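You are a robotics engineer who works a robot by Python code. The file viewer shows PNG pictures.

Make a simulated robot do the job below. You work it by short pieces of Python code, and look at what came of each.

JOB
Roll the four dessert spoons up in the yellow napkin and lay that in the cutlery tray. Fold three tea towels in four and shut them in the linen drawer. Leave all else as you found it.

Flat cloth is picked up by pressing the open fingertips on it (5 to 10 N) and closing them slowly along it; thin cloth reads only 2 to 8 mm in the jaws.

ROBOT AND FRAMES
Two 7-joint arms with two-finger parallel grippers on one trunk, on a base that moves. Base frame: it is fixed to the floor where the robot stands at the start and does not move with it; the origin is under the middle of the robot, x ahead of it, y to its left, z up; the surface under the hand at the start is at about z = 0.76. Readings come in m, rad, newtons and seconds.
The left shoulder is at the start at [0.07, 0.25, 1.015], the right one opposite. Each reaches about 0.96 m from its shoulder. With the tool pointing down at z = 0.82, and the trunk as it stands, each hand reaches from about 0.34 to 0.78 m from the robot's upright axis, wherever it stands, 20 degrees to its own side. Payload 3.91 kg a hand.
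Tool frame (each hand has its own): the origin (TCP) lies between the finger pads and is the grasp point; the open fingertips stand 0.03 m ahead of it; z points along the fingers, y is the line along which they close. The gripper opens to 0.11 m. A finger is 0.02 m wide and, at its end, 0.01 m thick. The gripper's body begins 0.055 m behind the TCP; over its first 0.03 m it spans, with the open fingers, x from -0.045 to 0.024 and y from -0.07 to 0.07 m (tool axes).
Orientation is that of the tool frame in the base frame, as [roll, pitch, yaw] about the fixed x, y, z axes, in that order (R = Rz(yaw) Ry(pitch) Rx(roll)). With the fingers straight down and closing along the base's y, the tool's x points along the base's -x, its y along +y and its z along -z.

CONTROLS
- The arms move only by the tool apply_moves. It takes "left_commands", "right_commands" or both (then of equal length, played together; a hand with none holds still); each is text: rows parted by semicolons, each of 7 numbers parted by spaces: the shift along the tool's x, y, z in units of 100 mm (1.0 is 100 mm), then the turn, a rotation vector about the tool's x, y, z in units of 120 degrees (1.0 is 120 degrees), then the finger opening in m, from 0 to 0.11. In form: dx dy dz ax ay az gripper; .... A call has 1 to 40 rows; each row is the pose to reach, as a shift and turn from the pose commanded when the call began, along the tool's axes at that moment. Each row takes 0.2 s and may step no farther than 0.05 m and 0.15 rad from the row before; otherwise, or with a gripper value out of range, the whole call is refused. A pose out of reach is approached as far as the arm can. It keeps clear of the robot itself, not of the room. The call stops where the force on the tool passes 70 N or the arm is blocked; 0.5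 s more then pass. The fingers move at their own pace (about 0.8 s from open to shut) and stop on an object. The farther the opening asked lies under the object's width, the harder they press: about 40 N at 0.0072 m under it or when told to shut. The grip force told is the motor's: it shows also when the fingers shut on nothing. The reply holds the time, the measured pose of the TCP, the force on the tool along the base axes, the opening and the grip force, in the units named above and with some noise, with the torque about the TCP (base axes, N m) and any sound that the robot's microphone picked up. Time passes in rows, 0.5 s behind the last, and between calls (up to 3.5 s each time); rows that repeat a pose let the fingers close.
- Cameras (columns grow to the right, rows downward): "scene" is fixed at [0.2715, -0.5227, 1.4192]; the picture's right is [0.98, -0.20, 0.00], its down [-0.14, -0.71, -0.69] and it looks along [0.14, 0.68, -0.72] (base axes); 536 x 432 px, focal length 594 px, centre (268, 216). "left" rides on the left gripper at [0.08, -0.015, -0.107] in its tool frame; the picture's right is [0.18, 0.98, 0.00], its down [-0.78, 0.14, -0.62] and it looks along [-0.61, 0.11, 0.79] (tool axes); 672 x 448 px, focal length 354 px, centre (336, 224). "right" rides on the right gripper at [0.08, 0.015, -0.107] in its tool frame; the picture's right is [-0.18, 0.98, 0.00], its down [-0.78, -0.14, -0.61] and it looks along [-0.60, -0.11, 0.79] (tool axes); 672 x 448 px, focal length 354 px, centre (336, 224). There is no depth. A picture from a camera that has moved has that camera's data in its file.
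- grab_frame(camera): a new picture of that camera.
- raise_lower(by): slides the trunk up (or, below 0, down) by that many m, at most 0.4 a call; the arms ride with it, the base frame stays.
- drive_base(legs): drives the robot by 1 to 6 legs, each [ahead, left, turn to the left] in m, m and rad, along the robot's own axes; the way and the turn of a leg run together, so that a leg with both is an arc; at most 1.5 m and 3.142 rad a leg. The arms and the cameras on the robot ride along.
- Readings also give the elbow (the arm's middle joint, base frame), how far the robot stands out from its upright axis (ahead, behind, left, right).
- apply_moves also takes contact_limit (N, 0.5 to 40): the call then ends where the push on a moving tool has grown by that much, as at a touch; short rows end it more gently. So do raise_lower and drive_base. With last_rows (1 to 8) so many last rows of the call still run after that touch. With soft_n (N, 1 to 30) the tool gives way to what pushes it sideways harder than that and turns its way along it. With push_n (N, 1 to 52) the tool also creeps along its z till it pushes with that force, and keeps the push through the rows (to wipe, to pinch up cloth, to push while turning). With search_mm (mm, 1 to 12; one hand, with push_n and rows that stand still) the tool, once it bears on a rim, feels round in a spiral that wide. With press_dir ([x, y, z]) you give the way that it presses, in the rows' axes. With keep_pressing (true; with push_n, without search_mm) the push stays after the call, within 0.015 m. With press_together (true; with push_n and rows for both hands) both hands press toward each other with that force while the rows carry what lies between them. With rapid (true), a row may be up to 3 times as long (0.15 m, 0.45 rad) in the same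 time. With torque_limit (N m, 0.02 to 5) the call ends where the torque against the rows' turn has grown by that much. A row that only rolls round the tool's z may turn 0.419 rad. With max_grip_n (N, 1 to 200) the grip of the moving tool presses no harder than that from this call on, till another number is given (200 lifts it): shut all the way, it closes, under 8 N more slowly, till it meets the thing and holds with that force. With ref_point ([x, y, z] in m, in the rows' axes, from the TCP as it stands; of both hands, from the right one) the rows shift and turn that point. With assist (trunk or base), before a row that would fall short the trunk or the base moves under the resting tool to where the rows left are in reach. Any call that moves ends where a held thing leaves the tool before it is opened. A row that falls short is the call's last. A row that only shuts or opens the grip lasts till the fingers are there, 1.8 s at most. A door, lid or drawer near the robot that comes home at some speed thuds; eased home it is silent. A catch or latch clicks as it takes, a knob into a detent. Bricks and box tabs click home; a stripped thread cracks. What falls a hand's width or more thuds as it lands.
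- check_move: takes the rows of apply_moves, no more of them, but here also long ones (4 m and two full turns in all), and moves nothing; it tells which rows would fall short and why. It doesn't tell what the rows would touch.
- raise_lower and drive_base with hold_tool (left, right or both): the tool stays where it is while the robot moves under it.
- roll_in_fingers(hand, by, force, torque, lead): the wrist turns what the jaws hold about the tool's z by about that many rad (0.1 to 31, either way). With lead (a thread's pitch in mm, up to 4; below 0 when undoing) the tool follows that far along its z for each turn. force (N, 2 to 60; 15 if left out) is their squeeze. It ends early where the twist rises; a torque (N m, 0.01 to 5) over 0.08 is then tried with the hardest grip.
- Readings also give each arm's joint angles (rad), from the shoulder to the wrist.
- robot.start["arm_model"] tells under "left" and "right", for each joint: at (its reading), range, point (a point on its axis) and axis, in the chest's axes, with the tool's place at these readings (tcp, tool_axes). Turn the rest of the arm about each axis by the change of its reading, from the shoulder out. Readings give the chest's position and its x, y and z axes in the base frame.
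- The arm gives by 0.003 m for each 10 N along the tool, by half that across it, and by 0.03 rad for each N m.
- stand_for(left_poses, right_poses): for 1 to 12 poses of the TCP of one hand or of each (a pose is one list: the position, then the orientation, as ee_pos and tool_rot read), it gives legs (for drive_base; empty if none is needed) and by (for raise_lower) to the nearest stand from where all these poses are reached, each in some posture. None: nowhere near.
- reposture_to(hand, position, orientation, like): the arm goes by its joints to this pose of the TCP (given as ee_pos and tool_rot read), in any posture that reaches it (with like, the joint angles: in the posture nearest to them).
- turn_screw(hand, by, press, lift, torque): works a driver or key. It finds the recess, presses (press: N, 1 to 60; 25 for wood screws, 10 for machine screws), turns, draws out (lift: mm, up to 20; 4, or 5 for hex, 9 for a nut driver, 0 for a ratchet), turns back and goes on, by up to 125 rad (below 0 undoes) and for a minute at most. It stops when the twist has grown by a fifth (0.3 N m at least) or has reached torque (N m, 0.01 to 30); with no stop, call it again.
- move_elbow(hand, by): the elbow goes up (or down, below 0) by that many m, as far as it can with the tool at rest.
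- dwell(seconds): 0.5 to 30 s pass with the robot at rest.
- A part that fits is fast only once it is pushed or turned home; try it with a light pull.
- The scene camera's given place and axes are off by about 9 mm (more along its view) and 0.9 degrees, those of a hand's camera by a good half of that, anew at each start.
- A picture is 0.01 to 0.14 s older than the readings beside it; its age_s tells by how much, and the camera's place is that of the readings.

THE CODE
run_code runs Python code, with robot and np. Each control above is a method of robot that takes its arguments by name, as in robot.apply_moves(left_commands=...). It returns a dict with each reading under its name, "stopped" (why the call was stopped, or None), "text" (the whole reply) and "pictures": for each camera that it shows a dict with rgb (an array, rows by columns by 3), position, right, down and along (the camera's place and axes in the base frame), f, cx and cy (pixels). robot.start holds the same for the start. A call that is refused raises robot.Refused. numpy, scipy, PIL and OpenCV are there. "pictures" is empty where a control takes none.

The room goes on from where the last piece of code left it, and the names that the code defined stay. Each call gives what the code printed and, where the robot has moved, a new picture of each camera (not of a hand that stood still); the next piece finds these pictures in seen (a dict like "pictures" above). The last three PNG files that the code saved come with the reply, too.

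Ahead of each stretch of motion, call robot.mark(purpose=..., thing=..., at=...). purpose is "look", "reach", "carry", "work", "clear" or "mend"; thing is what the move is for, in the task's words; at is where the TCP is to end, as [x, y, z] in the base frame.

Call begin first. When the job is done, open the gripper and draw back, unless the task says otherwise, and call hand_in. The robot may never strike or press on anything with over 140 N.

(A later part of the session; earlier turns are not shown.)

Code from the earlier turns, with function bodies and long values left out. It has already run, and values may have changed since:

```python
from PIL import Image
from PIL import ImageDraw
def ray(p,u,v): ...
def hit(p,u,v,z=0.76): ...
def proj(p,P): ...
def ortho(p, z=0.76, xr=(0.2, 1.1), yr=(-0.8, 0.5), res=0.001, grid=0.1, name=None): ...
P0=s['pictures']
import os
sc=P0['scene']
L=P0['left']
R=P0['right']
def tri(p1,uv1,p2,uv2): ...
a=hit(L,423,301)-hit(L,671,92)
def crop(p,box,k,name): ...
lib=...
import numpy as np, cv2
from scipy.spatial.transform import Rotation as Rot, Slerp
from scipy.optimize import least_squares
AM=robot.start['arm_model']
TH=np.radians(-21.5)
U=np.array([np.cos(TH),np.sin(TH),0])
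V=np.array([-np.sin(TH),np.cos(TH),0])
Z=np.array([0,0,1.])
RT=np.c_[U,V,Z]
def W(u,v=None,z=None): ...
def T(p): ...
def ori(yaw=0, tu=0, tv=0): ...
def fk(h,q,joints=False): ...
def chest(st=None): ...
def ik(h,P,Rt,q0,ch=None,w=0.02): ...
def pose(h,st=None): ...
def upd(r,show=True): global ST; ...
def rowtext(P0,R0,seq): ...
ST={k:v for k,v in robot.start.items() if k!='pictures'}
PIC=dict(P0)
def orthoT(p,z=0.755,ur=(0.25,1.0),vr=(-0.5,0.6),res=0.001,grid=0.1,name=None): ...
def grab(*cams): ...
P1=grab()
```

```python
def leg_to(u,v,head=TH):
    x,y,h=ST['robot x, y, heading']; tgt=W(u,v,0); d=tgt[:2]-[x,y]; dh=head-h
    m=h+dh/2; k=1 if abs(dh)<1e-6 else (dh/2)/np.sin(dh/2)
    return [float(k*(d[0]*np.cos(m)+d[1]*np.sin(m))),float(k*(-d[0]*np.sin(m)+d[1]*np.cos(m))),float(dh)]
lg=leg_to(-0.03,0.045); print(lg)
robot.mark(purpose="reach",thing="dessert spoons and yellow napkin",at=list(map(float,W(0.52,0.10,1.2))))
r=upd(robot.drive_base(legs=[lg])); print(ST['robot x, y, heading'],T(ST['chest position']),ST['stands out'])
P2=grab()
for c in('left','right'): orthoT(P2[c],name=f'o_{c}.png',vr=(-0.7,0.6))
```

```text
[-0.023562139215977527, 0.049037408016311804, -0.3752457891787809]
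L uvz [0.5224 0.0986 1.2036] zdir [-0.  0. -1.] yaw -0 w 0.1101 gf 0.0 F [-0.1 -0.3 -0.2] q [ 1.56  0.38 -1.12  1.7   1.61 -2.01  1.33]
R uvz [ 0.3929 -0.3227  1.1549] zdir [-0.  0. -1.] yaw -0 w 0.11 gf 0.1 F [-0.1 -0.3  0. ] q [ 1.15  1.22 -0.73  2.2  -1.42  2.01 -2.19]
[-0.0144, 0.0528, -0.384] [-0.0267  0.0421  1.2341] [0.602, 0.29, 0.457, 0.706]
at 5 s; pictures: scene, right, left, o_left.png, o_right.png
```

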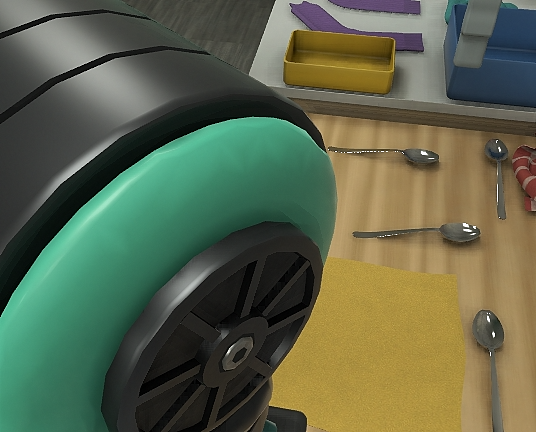

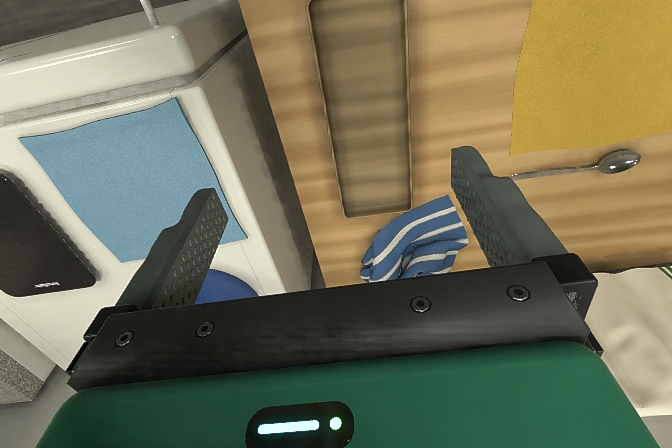

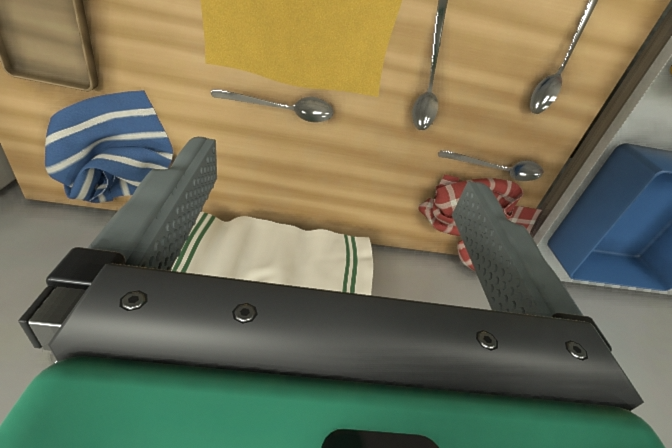

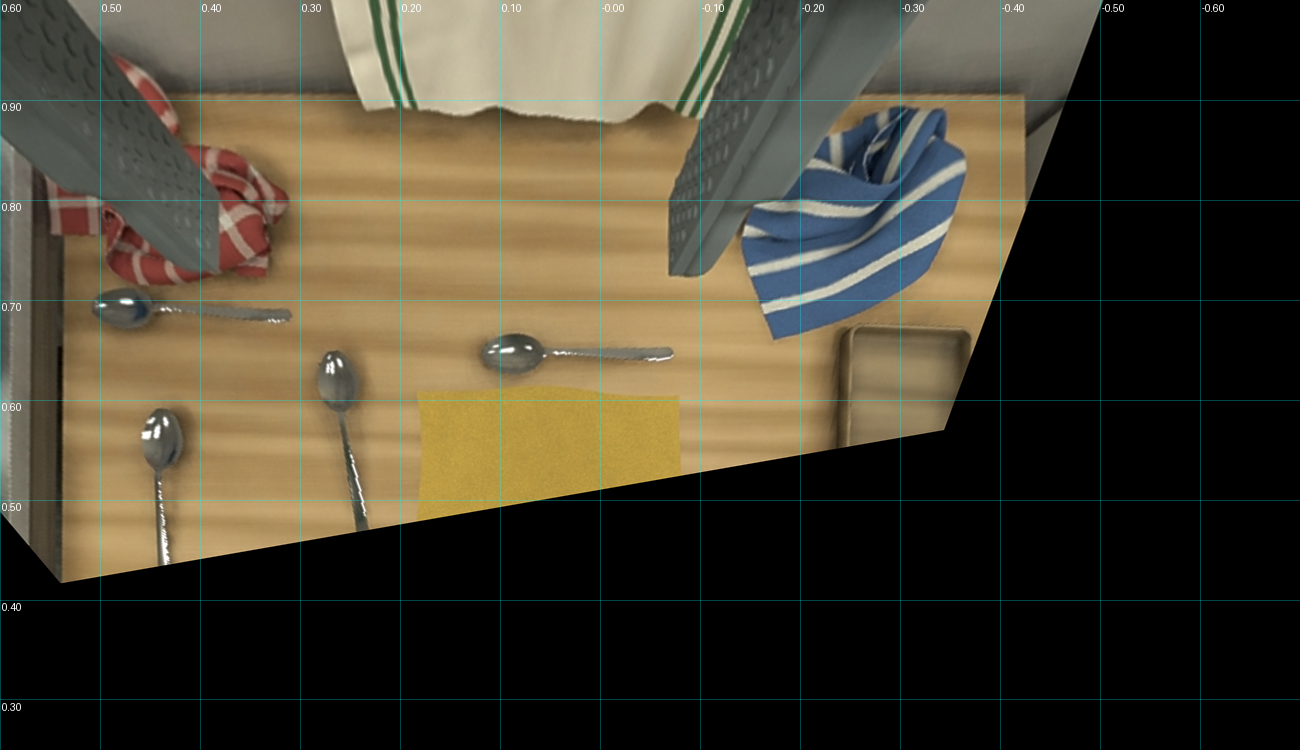

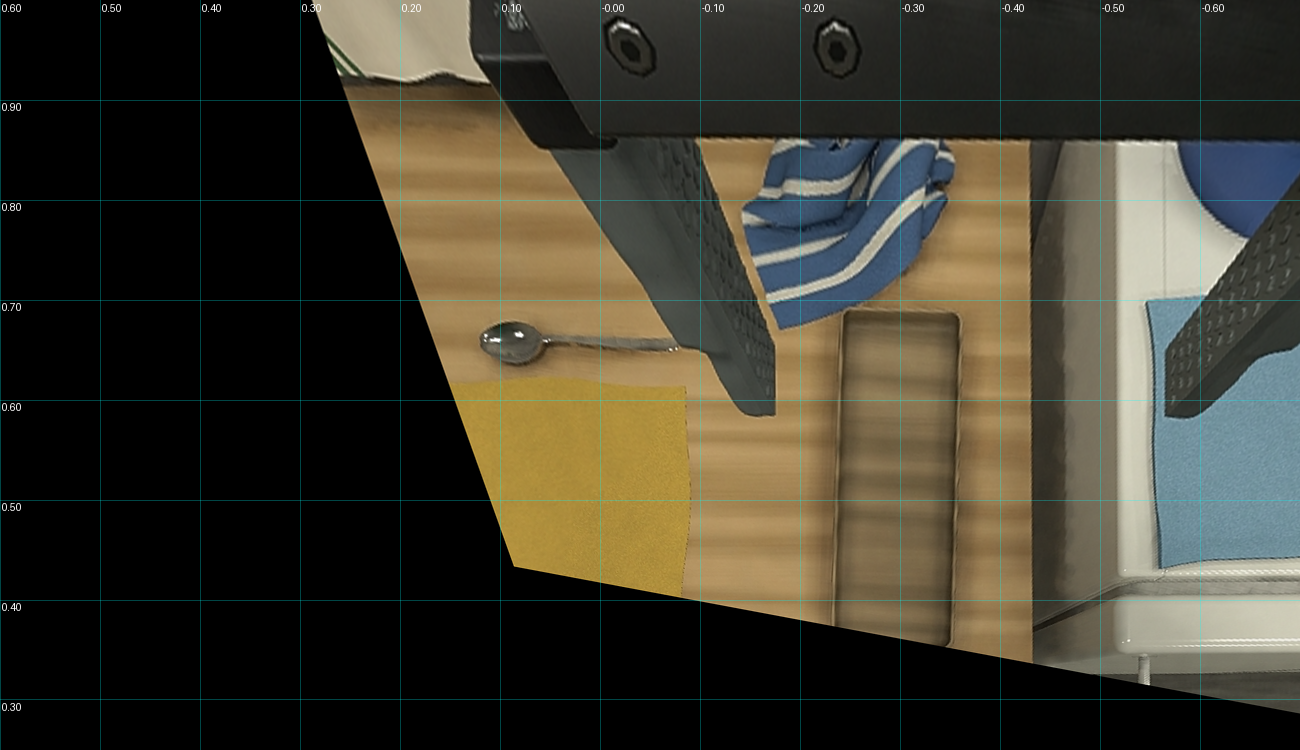

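```python
IM={'S':P0['scene'],'S2':P2['scene'],'L0':P0['left'],'R0':P0['right'],'L1':P1['left'],'R1':P1['right'],'L2':P2['left'],'R2':P2['right']}
obs={
'nFL':{'L0':(207,129.5),'R0':(653.5,235.5),'L1':(250,66),'R1':(554,145),'L2':(379,95),'S2':(457,274)},
'nFR':{'R0':(420,192),'R1':(391,111),'L2':(207,63),'R2':(510,155)},
'bC':{'R0':(313,223),'R1':(321,136),'L2':(144,91),'R2':(449,195)},
'tNL':{'S':(285,111),'L1':(580,12)},
'Aend':{'L0':(329,8),'S':(352.5,234.5),'R1':(652,47)},
'Bend':{'L0':(553,80),'S':(328,148.5),'L1':(477,31)},
'Cend':{'L0':(285,231.5),'S':(502.5,219),'L1':(300,149),'R1':(594,199),'L2':(439,154)},
'Dend':{'R0':(411,227),'R1':(387,139),'L2':(210,93)},
'Atip':{'L0':(266.5,197.5),'S':(480.5,233),'L1':(288,119),'R1':(590,179),'L2':(423,130)},
'Btip':{'L0':(416,225.5),'S':(439.5,158),'L1':(394,142),'L2':(536,112)},
'Ctip':{'L0':(409.5,292),'S':(496,139),'L1':(391,199),'L2':(543,174)},
'Dtip':{'L0':(124.5,127),'S2':(486,309),'L1':(199,65),'R1':(507,160),'L2':(334,112),'R2':(641,158)},
}
def montage(items,name,k=8,hw=10,cols=8):
    n=len(items); rows=(n+cols-1)//cols; S=2*hw*k
    M=Image.new('RGB',(cols*S,rows*S)); D=ImageDraw.Draw(M)
    for i,(lab,p,(u,v)) in enumerate(items):
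        im=Image.fromarray(p['rgb']).transform((S,S),Image.AFFINE,(1/k,0,u-hw,0,1/k,v-hw),Image.BICUBIC)
        x,y=(i%cols)*S,(i//cols)*S; M.paste(im,(x,y)); D.ellipse([x+S/2-2,y+S/2-2,x+S/2+2,y+S/2+2],fill=(255,0,255)); D.text((x+2,y+2),lab,fill=(255,255,255)); D.rectangle([x,y,x+S,y+S],outline=(0,0,0))
    M.save(name)
montage([(f'{k} {i}',IM[i],uv) for k in obs for i,uv in obs[k].items()],'m.png')
crop(P2['left'],(150,120,250,200),10,'c1.png'); crop(P2['left'],(430,160,530,240),10,'c2.png')
```

```text
at 5 s; pictures: m.png, c1.png, c2.png
```

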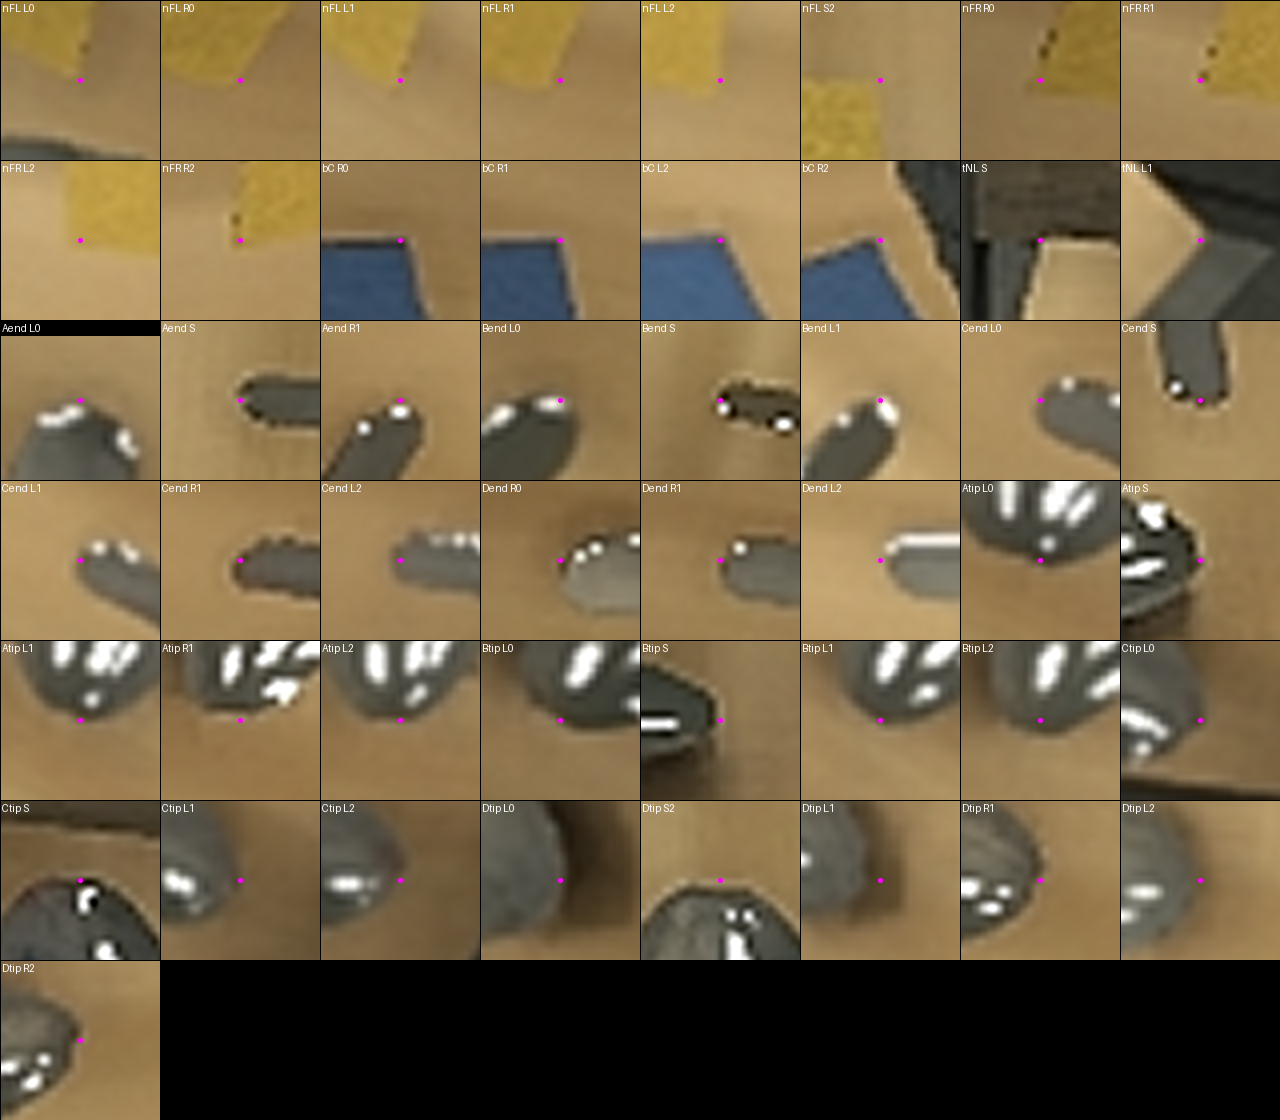

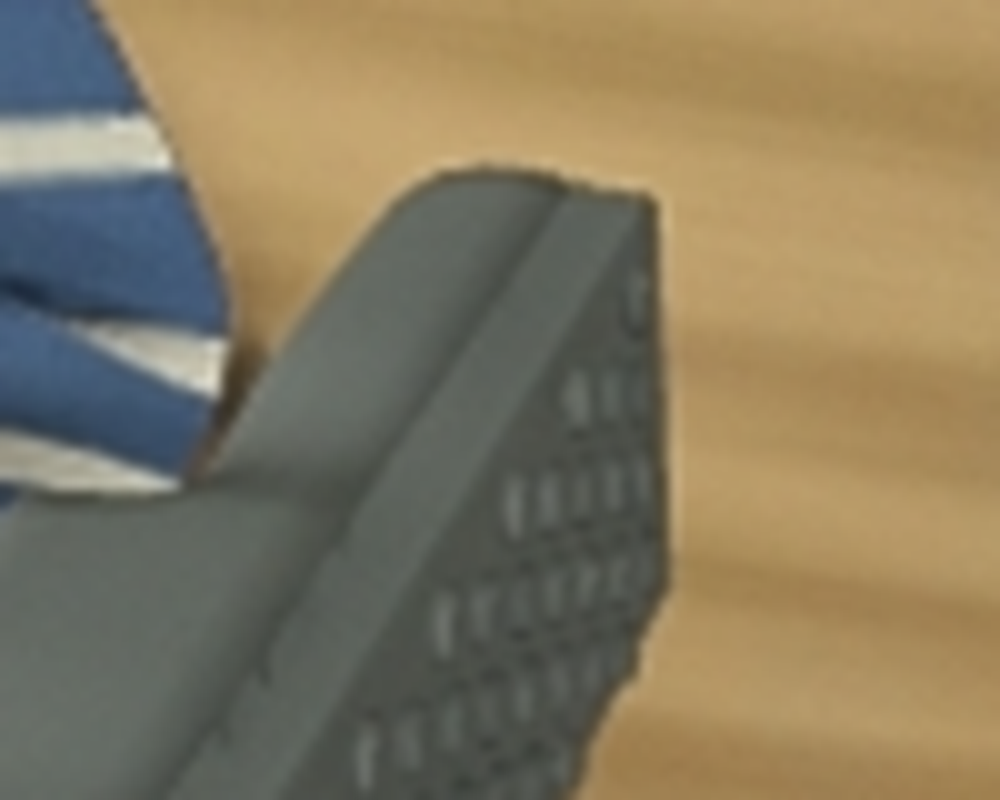

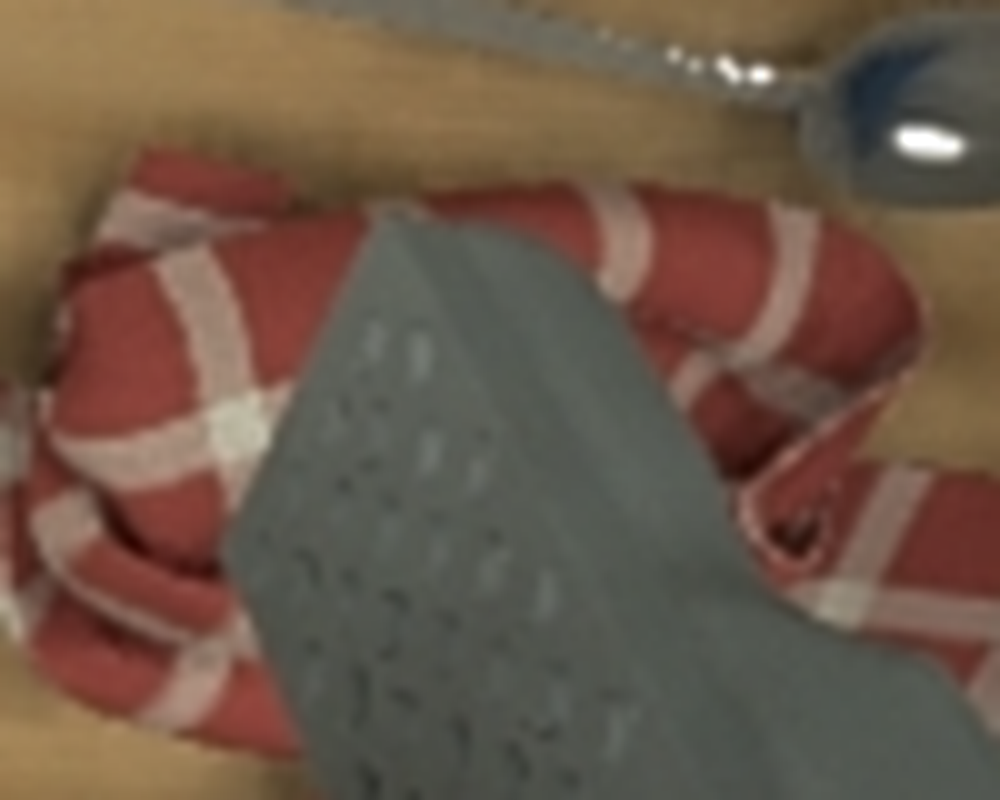

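```python
adj={('nFL','R0'):(-.8,.7),('nFL','L1'):(-.3,.8),('nFL','R1'):(-.5,.8),('nFL','L2'):(-.2,1.7),('nFR','R0'):(-1.3,1.3),('nFR','R1'):(-.3,1.5),('nFR','L2'):(-1.7,.3),('nFR','R2'):(-1,.8),
('bC','R0'):(.7,0),('bC','L2'):(0,-.7),('bC','R2'):(-.7,-.3),('tNL','L1'):(.7,-.5),('Aend','L0'):(1,.5),('Aend','R1'):(1.2,.8),('Bend','L0'):(.5,.3),('Bend','L1'):(1.3,.6),('Cend','L0'):(0,.5),('Cend','S'):(0,.6),('Cend','R1'):(-.8,1),('Cend','L2'):(-1,0),('Dend','R0'):(0,1.5),('Dend','R1'):(0,.8),('Dend','L2'):(.5,0),
('Atip','R1'):(-1.5,-1),('Btip','S'):(-.5,0),('Ctip','L2'):(0,-1),('Dtip','S2'):(0,1),('Dtip','L1'):(-1.5,0),('Dtip','R2'):(0,-1),('Dtip','L2'):(-.5,0)}
OB=[(k,i,np.array(uv,float)+adj.get((k,i),(0,0))) for k in obs for i,uv in obs[k].items()]
names=list(obs)
def corr(p,x):
    # x: shift (camera axes) and rotvec (camera axes)
    A=np.c_[p['right'],p['down'],p['along']]
    A=Rot.from_matrix(A).as_matrix()
    B=A@Rot.from_rotvec(x[3:6]).as_matrix()
    q=dict(p); q['position']=np.array(p['position'])+A@x[:3]; q['right'],q['down'],q['along']=B.T; return q
def tool_cam(h):
    p=P0[h]; P,Rm=pose(h,robot.start); q=dict(p); q['position']=Rm.T@(np.array(p['position'])-P)
    for k in('right','down','along'): q[k]=Rm.T@np.array(p[k])
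    return q
TC={h:tool_cam(h) for h in('left','right')}
print({h:TC[h]['position'] for h in TC})
TC['left']['position']=np.array([0.08,-0.015,-0.107]); TC['right']['position']=np.array([0.08,0.015,-0.107])
fing={'left':[((1,-1),(215.6,139.5)),((-1,-1),(217.2,178.5)),((1,1),(468,181)),((-1,1),(452,214.5))],
      'right':[((1,-1),(215.5,188)),((-1,-1),(228.5,219)),((1,1),(451.5,149)),((-1,1),(451.5,186))]}
scr={'left':[(-1,0,(133.5,300.5)),(-1,1,(245,313)),(1,1,(487,340)),(1,0,(576.5,350))],'right':[(-1,0,(124.5,339)),(-1,1,(205,329)),(1,1,(420.5,304)),(1,0,(518.5,293))]}
def unpack(x): return {'S':x[0:6],'L':x[6:12],'R':x[12:18]},x[18],x[19:21],x[21:25],x[25:].reshape(-1,3)
hts={'nFL':0.001,'nFR':0.001,'bC':0.002,'tNL':0}
def resid(x,EX=[]):
    cx,zt,fg,sw,pts=unpack(x); out=[]
    for k,i,uv in OB:
        w=0.5 if k.endswith('tip') else 1
        out+=list((proj(corr(IM[i],cx[i[0]]),pts[names.index(k)])[0]-uv)/0.8*w)
    for j,k in enumerate(names):
        if k in hts: out.append((pts[j,2]-zt-hts[k])/0.0007)
        else: out.append((pts[j,2]-zt-(0.004 if k.endswith('end') else 0.009))/0.003)
    for h in fing:
        c=corr(TC[h],cx[h[0].upper()])
        for (a,b),uv in fing[h]: out+=list((proj(c,[a*fg[0],b*0.055,fg[1]])[0]-uv)/1.2)
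        for sg,j,uv in scr[h]: out+=list((proj(c,[sw[0],sg*sw[2+j],sw[1]])[0]-uv)/1.0)
    out+=[(fg[0]-0.01)/0.001,(fg[1]-0.03)/0.001,(zt-0.76)/0.01]
    out+=list(cx['S']/[.005,.005,.008,.009,.009,.009])
    for c in'LR': out+=list(cx[c]/[.003,.003,.004,.005,.005,.005])
    return np.array(out)
x0=np.r_[np.zeros(18),0.755,0.01,0.03,0.024,-0.06,0.05,0.03,np.array([hit(IM[list(obs[k])[0]],*list(obs[k].values())[0],0.757) for k in names]).ravel()]
sol=least_squares(resid,x0,x_scale=0.001); cx,zt,fg,sw,pts=unpack(sol.x)
cov=np.linalg.inv(sol.jac.T@sol.jac)
print('rms',np.sqrt(np.mean(sol.fun**2)),'zt',zt,np.sqrt(cov[18,18]),fg,sw); print(cx)
for k,p in zip(names,pts): print(k,T(p))
CX={'scene':cx['S'],'left':cx['L'],'right':cx['R']}
```

```text
{'left': array([ 0.082 , -0.0137, -0.1068]), 'right': array([ 0.0802,  0.0152, -0.1066])}
rms 0.5375289556860317 zt 0.7573493471835508 0.0015748585209722232 [0.0094 0.0301] [ 0.0238 -0.0631  0.0446  0.0244]
{'S': array([-0.0036, -0.0007, -0.0047,  0.0065, -0.0013,  0.0021]), 'L': array([-0.0018, -0.0023,  0.0009, -0.0106, -0.004 , -0.0029]), 'R': array([ 0.0014, -0.0015, -0.0083,  0.0039, -0.0014,  0.0005])}
nFL [0.612  0.1788 0.7588]
nFR [ 0.6094 -0.0824  0.7582]
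bC [ 0.6646 -0.1767  0.7592]
tNL [0.3112 0.5278 0.7573]
Aend [0.4596 0.2282 0.7615]
Bend [0.4015 0.4272 0.7603]
Cend [0.6882 0.3027 0.7597]
Dend [ 0.6515 -0.0765  0.76  ]
Atip [0.6492 0.2613 0.7663]
Btip [0.5919 0.4267 0.7664]
Ctip [0.6894 0.4949 0.7661]
Dtip [0.6436 0.1135 0.7699]
at 5 s; pictures: none, as the robot has not moved
```

```python
ZT=0.757
def cam(c,src=None): return corr((src or PIC)[c],CX[c])
def wp(p,R=None,g=None,v=0.2,n=None): return dict(p=np.array(p,float),R=R,g=g,v=v,n=n)
GC={'left':0.11,'right':0.11}
def plan(spec,smooth=True,wmax=0.135):
    # spec: {hand:[wp,...]}, equal number of waypoints; p in table frame
    st={}; seq={h:[] for h in spec}; N=max(len(w) for w in spec.values())
    for h in spec: P,Rm=pose(h); st[h]=(P,Rm,GC[h])
    first=dict(st)
    for i in range(N):
        tg={}; n=1
        for h in spec:
            w=spec[h][i] if i<len(spec[h]) else None
            if w is None: tg[h]=st[h]; continue
            tg[h]=(W(w['p']),st[h][1] if w['R'] is None else w['R'],st[h][2] if w['g'] is None else w['g'])
            d=np.linalg.norm(tg[h][0]-st[h][0]); a=Rot.from_matrix(st[h][1].T@tg[h][1]).magnitude()
            n=max(n,int(np.ceil(d/(min(w['v'],0.235)*0.2)-1e-6)),int(np.ceil(a/wmax)),w['n'] or 1)
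        for h in spec:
            rv=Rot.from_matrix(st[h][1].T@tg[h][1]).as_rotvec()
            for k in range(1,n+1):
                t=k/n; seq[h].append((st[h][0]+(tg[h][0]-st[h][0])*t,st[h][1]@Rot.from_rotvec(rv*t).as_matrix(),st[h][2]+(tg[h][2]-st[h][2])*t))
            st[h]=tg[h]
    if smooth:
        for h in spec:
            Ps=np.array([first[h][0]]+[x[0] for x in seq[h]]+[seq[h][-1][0]]); Q=Ps.copy()
            if len(Ps)>3: Q[1:-2]=0.25*Ps[:-3]+0.5*Ps[1:-2]+0.25*Ps[2:-1]
            seq[h]=[(Q[k+1],x[1],x[2]) for k,x in enumerate(seq[h])]
    return seq
def chk(spec,**k):
    seq=plan(spec,**k); n=len(next(iter(seq.values())))
    idx=np.unique(np.linspace(0,n-1,min(n,40)).round().astype(int))
    r=robot.check_move(**{h+'_commands':rowtext(*pose(h),[seq[h][i] for i in idx]) for h in seq}); print(n,'rows:',r['text'])
def run(seq,show=True,**kw):
    n=len(next(iter(seq.values()))); parts=int(np.ceil(n/40)); b=np.linspace(0,n,parts+1).round().astype(int)
    for j in range(parts):
        base={h:(pose(h) if j==0 else seq[h][b[j]-1][:2]) for h in seq}
        r=robot.apply_moves(**{h+'_commands':rowtext(*base[h],seq[h][b[j]:b[j+1]]) for h in seq},**kw)
        for h in seq: GC[h]=seq[h][b[j+1]-1][2]
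        sh=show if (j==parts-1 or r['stopped']) else False
        upd(r,(list(seq)[0] if len(seq)==1 else True) if sh is True else sh)
        if r['stopped']: break
    return r
def go(left=None,right=None,smooth=True,show=True,wmax=0.135,**kw):
    spec={h:w for h,w in(('left',left),('right',right)) if w}
    return run(plan(spec,smooth,wmax),show,**kw)
def here(h): return T(pose(h)[0])
def mark(purpose,thing,p): robot.mark(purpose=purpose,thing=thing,at=[float(x) for x in W(p)])
print('neck A',T(tri(cam('left',P0),(282,150),cam('scene',P0),(439,229.5))[0]))
print('neck B',T(tri(cam('left',P0),(458,186),cam('scene',P0),(403,151.5))[0]))
SP={k:(T(pts[names.index(k+'end')]),T(pts[names.index(k+'tip')])) for k in'ABCD'}
def sgrip(k,d=0.088):
    e,t=SP[k]; a=(t-e)[:2]; a/=np.linalg.norm(a); return t[:2]-d*a,np.degrees(np.arctan2(a[1],a[0]))
for k in SP: print(k,sgrip(k))
gA,yA=sgrip('A'); gD,yD=sgrip('D')
spec={'left':[wp([*gA,0.92],ori(yA),0.04),wp([*gA,0.85],v=0.15)],'right':[wp([*gD,0.92],ori(yD-180),0.04),wp([*gD,0.85],v=0.15)]}
chk(spec)
```

```text
neck A [0.5857 0.2497 0.7727]
neck B [0.5287 0.4303 0.7672]
A (array([0.5625, 0.2462]), np.float64(9.914233884836673))
B (array([0.5039, 0.4269]), np.float64(-0.16140796035717392))
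C (array([0.6889, 0.4069]), np.float64(89.65424731165649))
D (array([0.6473, 0.0256]), np.float64(92.36611960479296))
16 rows: every row is in reach
at 5 s; pictures: scene
```

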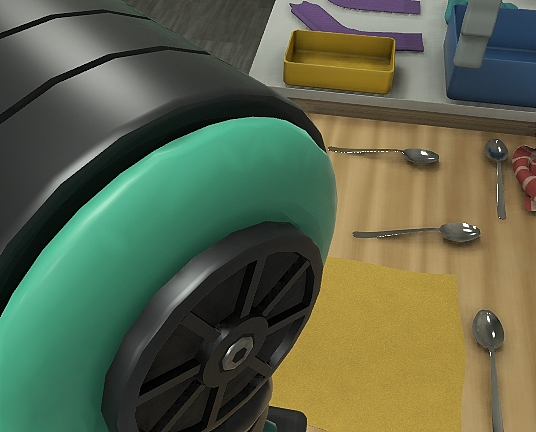

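```python
mark('reach','dessert spoons',[*gD,0.85])
r=go(**spec)
def overlay(c,pts3,name,k=2,src=None):
    p=cam(c,src); im=Image.fromarray(p['rgb']); im=im.resize((im.width*k,im.height*k),Image.LANCZOS); D=ImageDraw.Draw(im)
    for P in pts3:
        uv,a=proj(p,W(P))
        if a>0: x,y=uv*k; D.ellipse([x-3,y-3,x+3,y+3],fill=(255,0,255))
    im.save(name)
overlay('left',[[*gA,0.767],SP['A'][0],SP['A'][1]],'c1.png'); overlay('right',[[*gD,0.767],SP['D'][0],SP['D'][1]],'c2.png')
```

```text
> left joints allow a turn about the tool's z of: [4.189, -1.92]
  > right joints allow a turn about the tool's z of: [4.014, -2.269]
L uvz [0.5593 0.2444 0.854 ] zdir [-0. -0. -1.] yaw 10 w 0.0399 gf 0.1 F [ 0.4 -0.1 -0.1] q [ 1.21  0.7  -1.55  1.65  1.27 -1.38  1.15]
R uvz [0.6445 0.0271 0.8502] zdir [-0. -0. -1.] yaw -88 w 0.0399 gf 0.1 F [-0.5 -0.4  0.7] q [ 1.15  0.17 -1.37  1.12 -2.    1.5  -0.7 ]
at 9 s; pictures: scene, right, left, c1.png, c2.png
```

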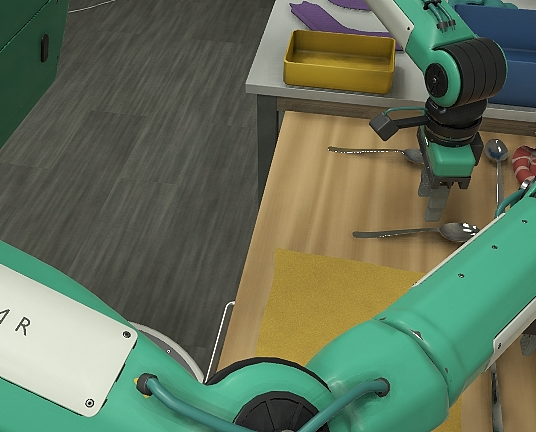

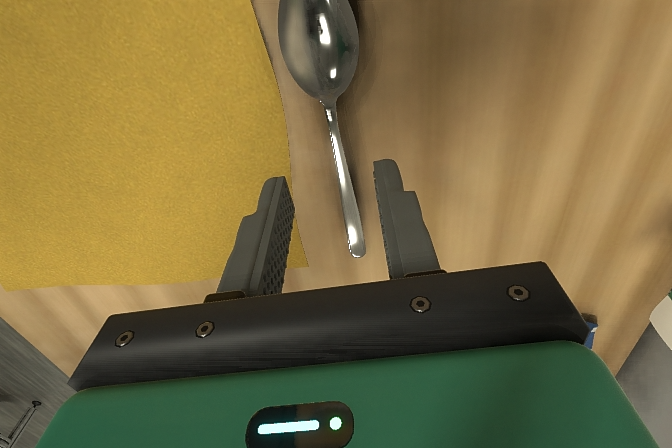

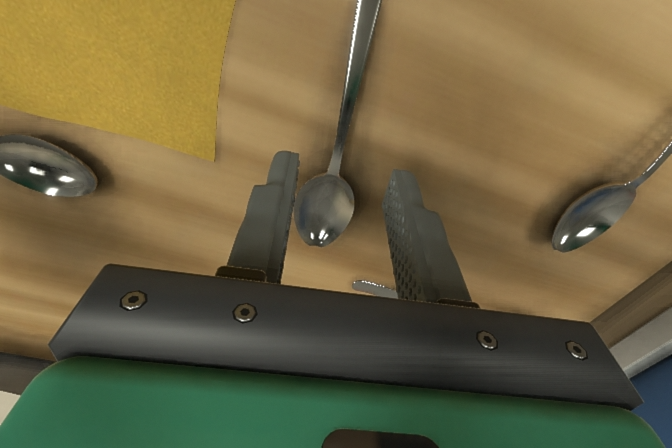

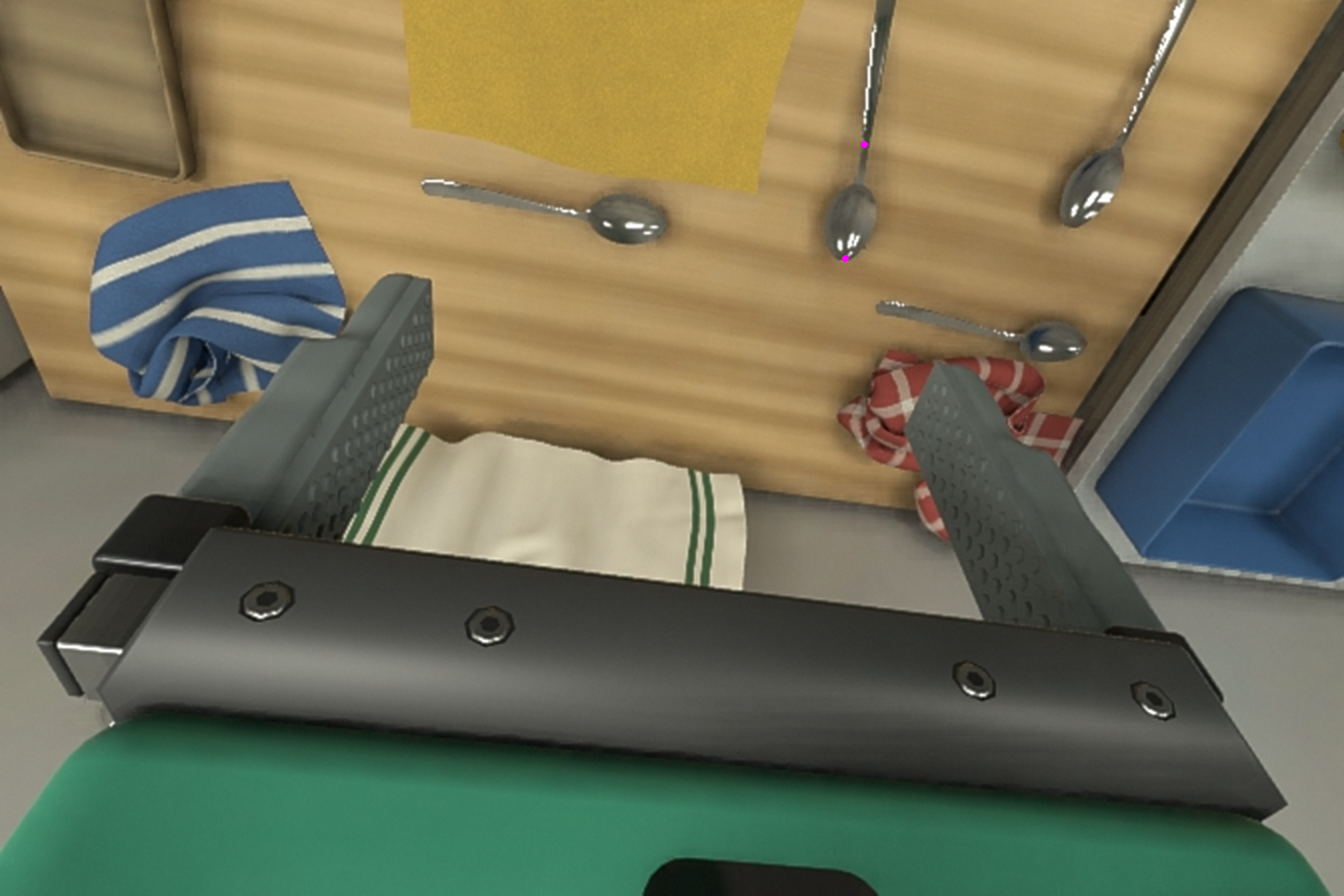

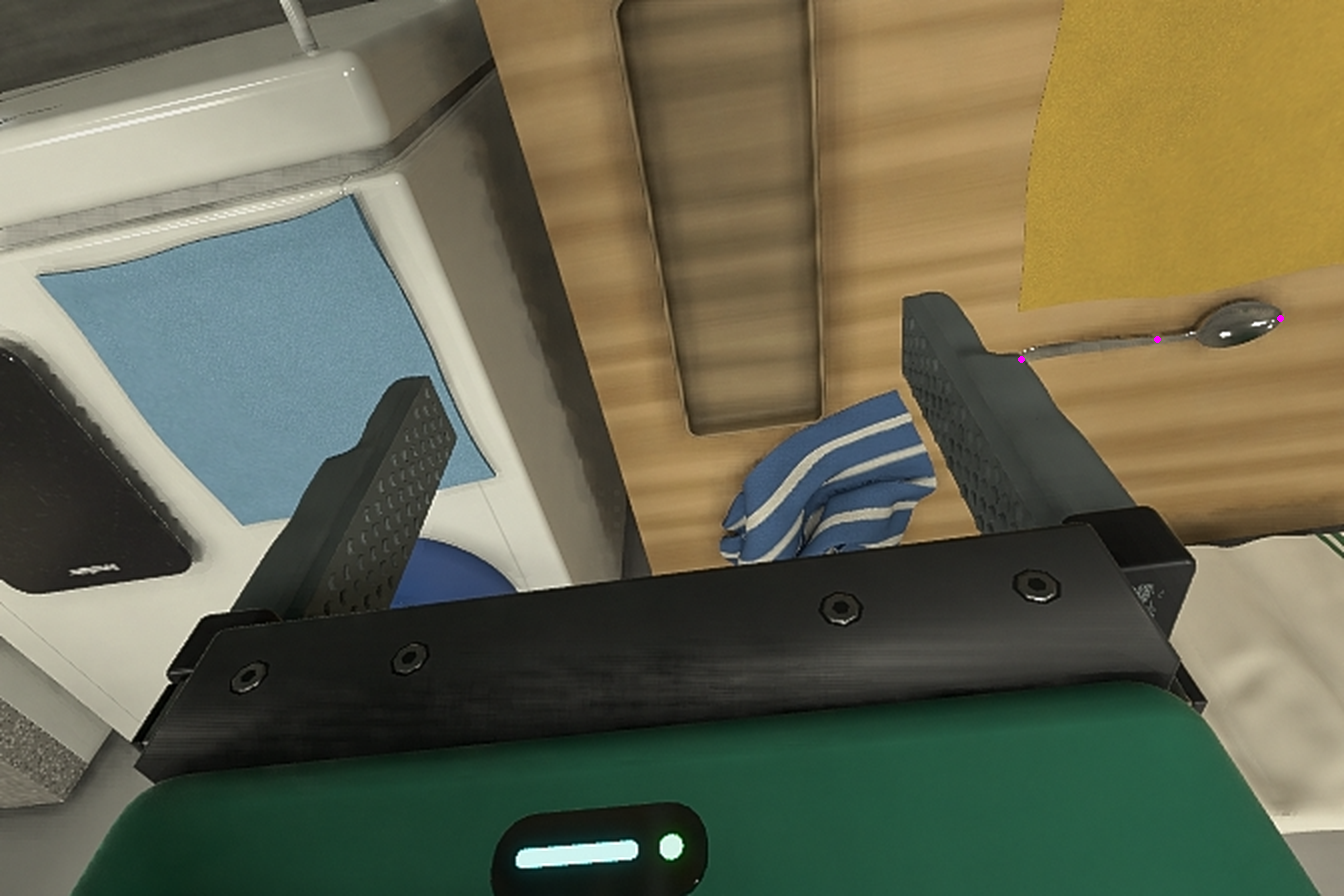

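```python
print(list(r['pictures']))
P3=grab()
overlay('left',[[*gA,0.767],SP['A'][0],SP['A'][1],T(pts[0])],'c1.png'); overlay('right',[[*gD,0.767],SP['D'][0],SP['D'][1],T(pts[1])],'c2.png')
print(T(hit(cam('left'),335,173,0.77)),T(hit(cam('right'),329,103,0.77)))
rr=robot.grab_frame(camera='left'); print(rr['text'])
```

```text
[]
[0.5879 0.2514 0.77  ] [0.6436 0.0477 0.77  ]
taken
at 9 s; pictures: c1.png, c2.png
```

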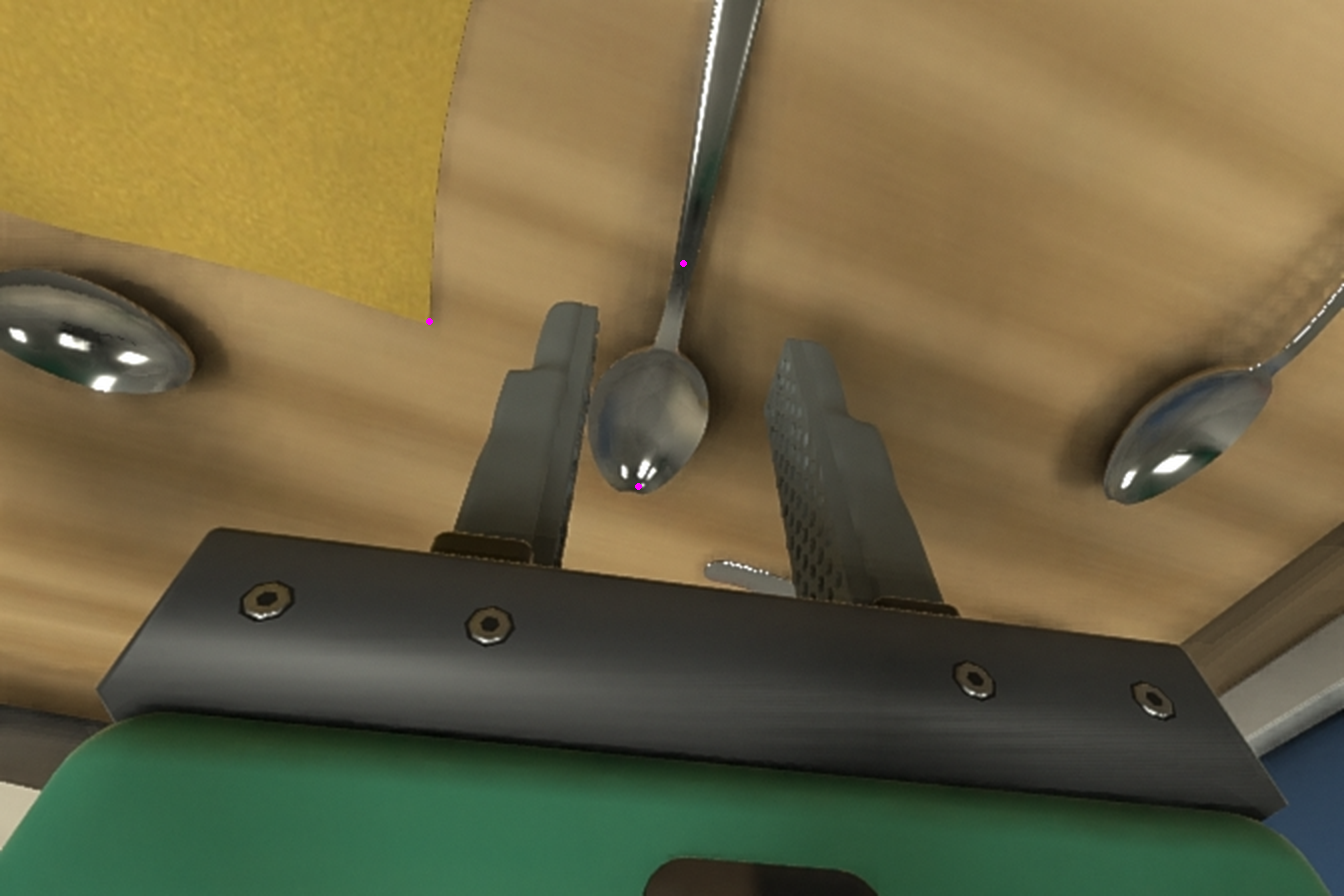

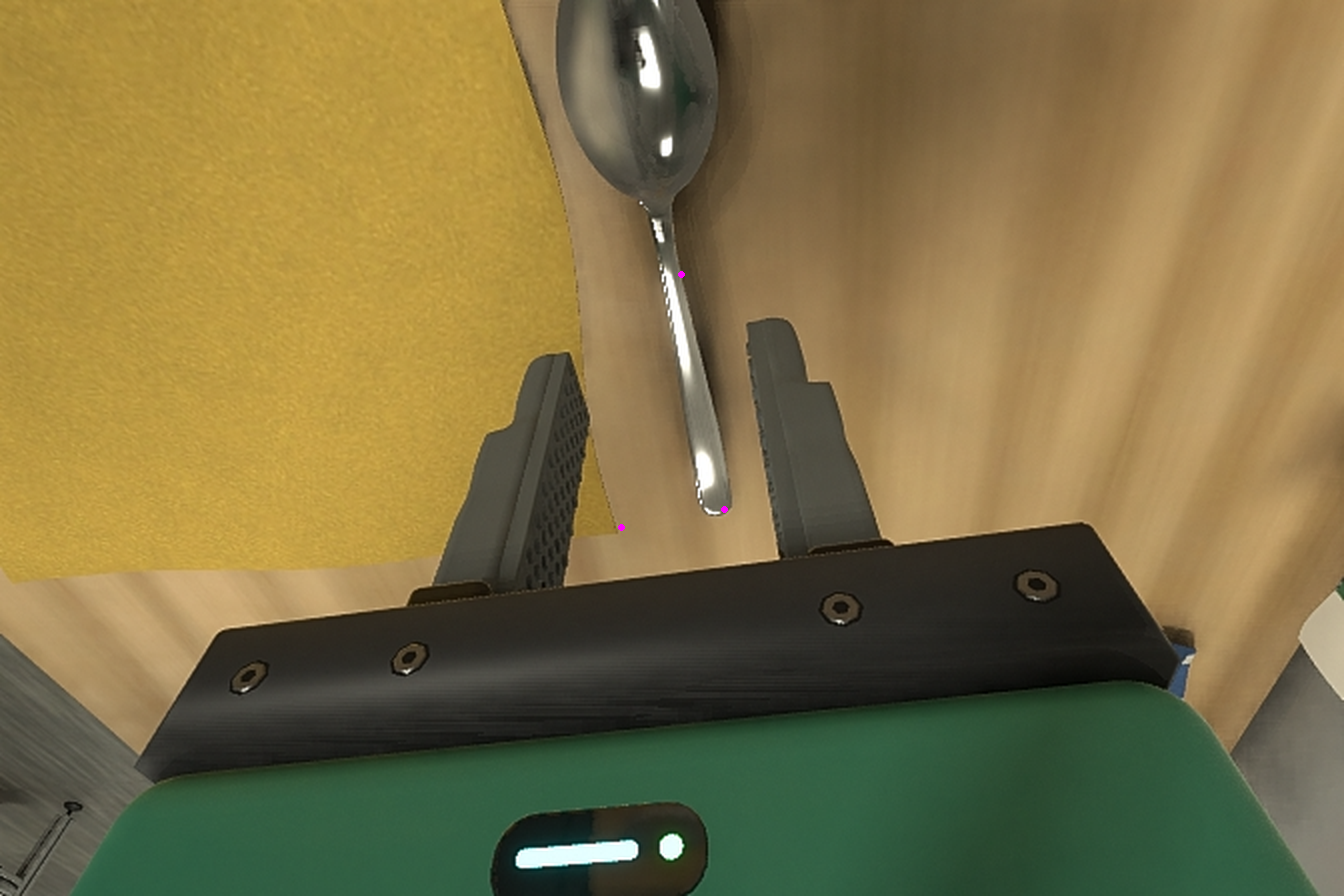

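```python
gA=np.array([0.5642,0.2473]); gD=np.array([0.6450,0.0237])
mark('reach','dessert spoons',[*gD,0.791])
r=go(left=[wp([*gA,0.805],ori(yA),0.028,v=0.1),wp([*gA,0.791],v=0.04)],right=[wp([*gD,0.805],ori(yD-180),0.028,v=0.1),wp([*gD,0.791],v=0.04)])
def grip(left=None,right=None,n=2,show=True,**kw):
    a={}
    for h,g in(('left',left),('right',right)):
        if g is not None:
            gs=np.atleast_1d(g) if np.ndim(g) else [g]*n
            a[h+'_commands']='; '.join('0 0 0 0 0 0 %.4f'%x for x in gs); GC[h]=float(gs[-1])
    return upd(robot.apply_moves(**a,**kw),True if len(a)==2 else ('left' if left is not None else 'right'))
if abs(ST['left_ft_force'][2])<3 and abs(ST['right_ft_force'][2])<3:
    r=grip([0.014,0.0,0.0],[0.014,0.0,0.0])
    mark('carry','dessert spoons',[*gD,0.83])
    r=go(left=[wp([*gA,0.83],v=0.08)],right=[wp([*gD,0.83],v=0.08)])
```

```text
> left joints allow a turn about the tool's z of: [4.014, -1.92]
  > right joints allow a turn about the tool's z of: [4.014, -2.269]
L uvz [0.5666 0.25   0.7899] zdir [ 0.  0. -1.] yaw 10 w 0.0282 gf 0.8 F [-0.3  1.6  3.4] q [ 1.12  0.66 -1.57  1.54  1.21 -1.29  1.1 ]
R uvz [0.6456 0.0245 0.7925] zdir [-0. -0. -1.] yaw -88 w 0.0281 gf 0.0 F [-0.8  0.6 -0.2] q [ 1.09  0.13 -1.4   1.01 -2.03  1.4  -0.74]
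at 11 s; pictures: scene, right, left
```

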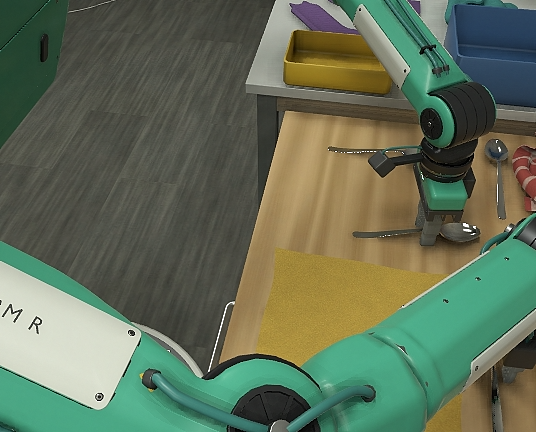

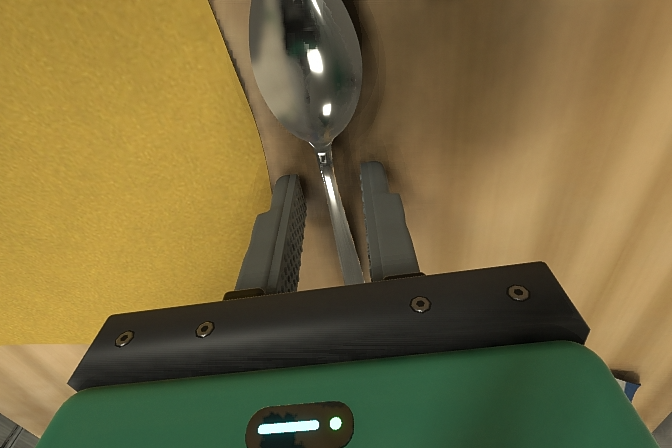

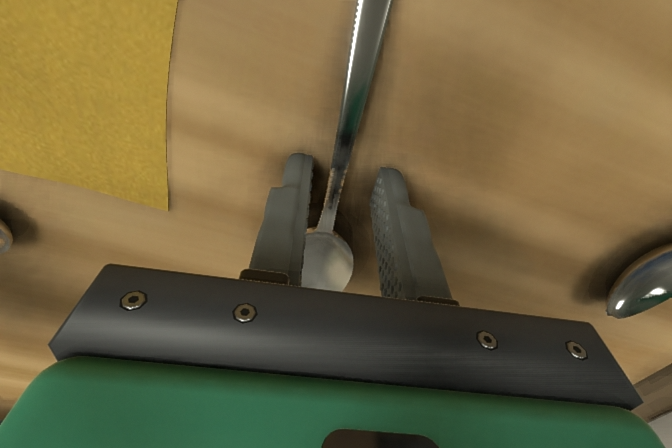

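```python
OFF={'left':np.array([0.08,-0.015,-0.107]),'right':np.array([0.08,0.015,-0.107])}
RC={h:Rot.from_matrix(np.c_[TC[h]['right'],TC[h]['down'],TC[h]['along']]).as_matrix() for h in TC}
def campose(h,p):
    A=Rot.from_matrix(np.c_[p['right'],p['down'],p['along']]).as_matrix(); Rm=A@RC[h].T
    return np.array(p['position'])-Rm@OFF[h],Rm
for h in OFF:
    print(h,'P0',campose(h,P0[h])[0],robot.start[h+'_ee_pos'])
    print(h,'P2',T(campose(h,P2[h])[0]))
    print(h,'P3',T(campose(h,P3[h])[0]))
for i in range(3):
    g=grab('left','right')
    for h in OFF:
        P,Rm=campose(h,g[h]); print(h,T(P),T(here(h)@RT.T),Rot.from_matrix(Rm@pose(h)[1].T).as_rotvec())
print(RC)
print(r['text'])
```

```text
left P0 [0.5502 0.0595 0.984 ] [0.5522, 0.0582, 0.9842]
left P2 [0.521  0.0999 1.2038]
left P3 [0.56   0.2454 0.8542]
right P0 [ 0.4255 -0.3633  0.9357] [0.4257, -0.3635, 0.9361]
right P2 [ 0.3915 -0.3228  1.1539]
right P3 [0.6431 0.026  0.8519]
left [0.5668 0.2486 0.7893] [0.5666 0.25   0.7899] [ 0.001   0.0003 -0.0029]
right [0.6449 0.0233 0.7915] [0.6456 0.0245 0.7925] [-0.0033  0.0019  0.0019]
left [0.5668 0.2486 0.7893] [0.5666 0.25   0.7899] [ 0.001   0.0003 -0.0029]
right [0.6449 0.0233 0.7915] [0.6456 0.0245 0.7925] [-0.0033  0.0019  0.0019]
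left [0.5668 0.2486 0.7893] [0.5666 0.25   0.7899] [ 0.001   0.0003 -0.0029]
right [0.6449 0.0233 0.7915] [0.6456 0.0245 0.7925] [-0.0033  0.0019  0.0019]
{'left': array([[ 0.1797, -0.7755, -0.6053],
       [ 0.9837,  0.1422,  0.1098],
       [ 0.0009, -0.6152,  0.7884]]), 'right': array([[-0.1788, -0.7768, -0.6038],
       [ 0.9839, -0.1412, -0.1097],
       [-0.0001, -0.6137,  0.7896]])}
time_s: 10.8
left_ee_pos: [0.6188, 0.0249, 0.7899]
left_tool_rot: [-3.141, 0.004, 2.939]
left_ft_force: [0.3, 1.6, 3.4]
left_ft_torque: [0.12, 0.0, -0.02]
left_grip_width: 0.0282
left_finger_force: 0.8
left_joint angles: [1.119, 0.663, -1.567, 1.538, 1.208, -1.286, 1.105]
left_elbow: [0.5029, 0.3626, 1.0905]
right_ee_pos: [0.6097, -0.2138, 0.7925]
right_tool_rot: [-3.14, 0.002, 1.237]
right_ft_force: [-0.5, 0.8, -0.2]
right_ft_torque: [-0.02, 0.0, 0.03]
right_grip_width: 0.0281
right_finger_force: 0.0
right_joint angles: [1.094, 0.131, -1.401, 1.007, -2.028, 1.403, -0.744]
right_elbow: [0.2771, -0.3684, 1.0558]
left joints allow a turn about the tool's z of: [4.014, -1.92]
right joints allow a turn about the tool's z of: [4.014, -2.269]
trunk travel left (down, up): [-0.67, 0.27]
robot x, y, heading: [-0.0144, 0.0528, -0.382]
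stands out: [0.735, 0.29, 0.554, 0.362]
chest position: [-0.0082, 0.0513, 1.236]
chest axes: [[0.9284, -0.3716, -0.0042], [0.3716, 0.9284, -0.0009], [0.0042, -0.0008, 1.0]]
at 11 s; pictures: none, as the robot has not moved
```

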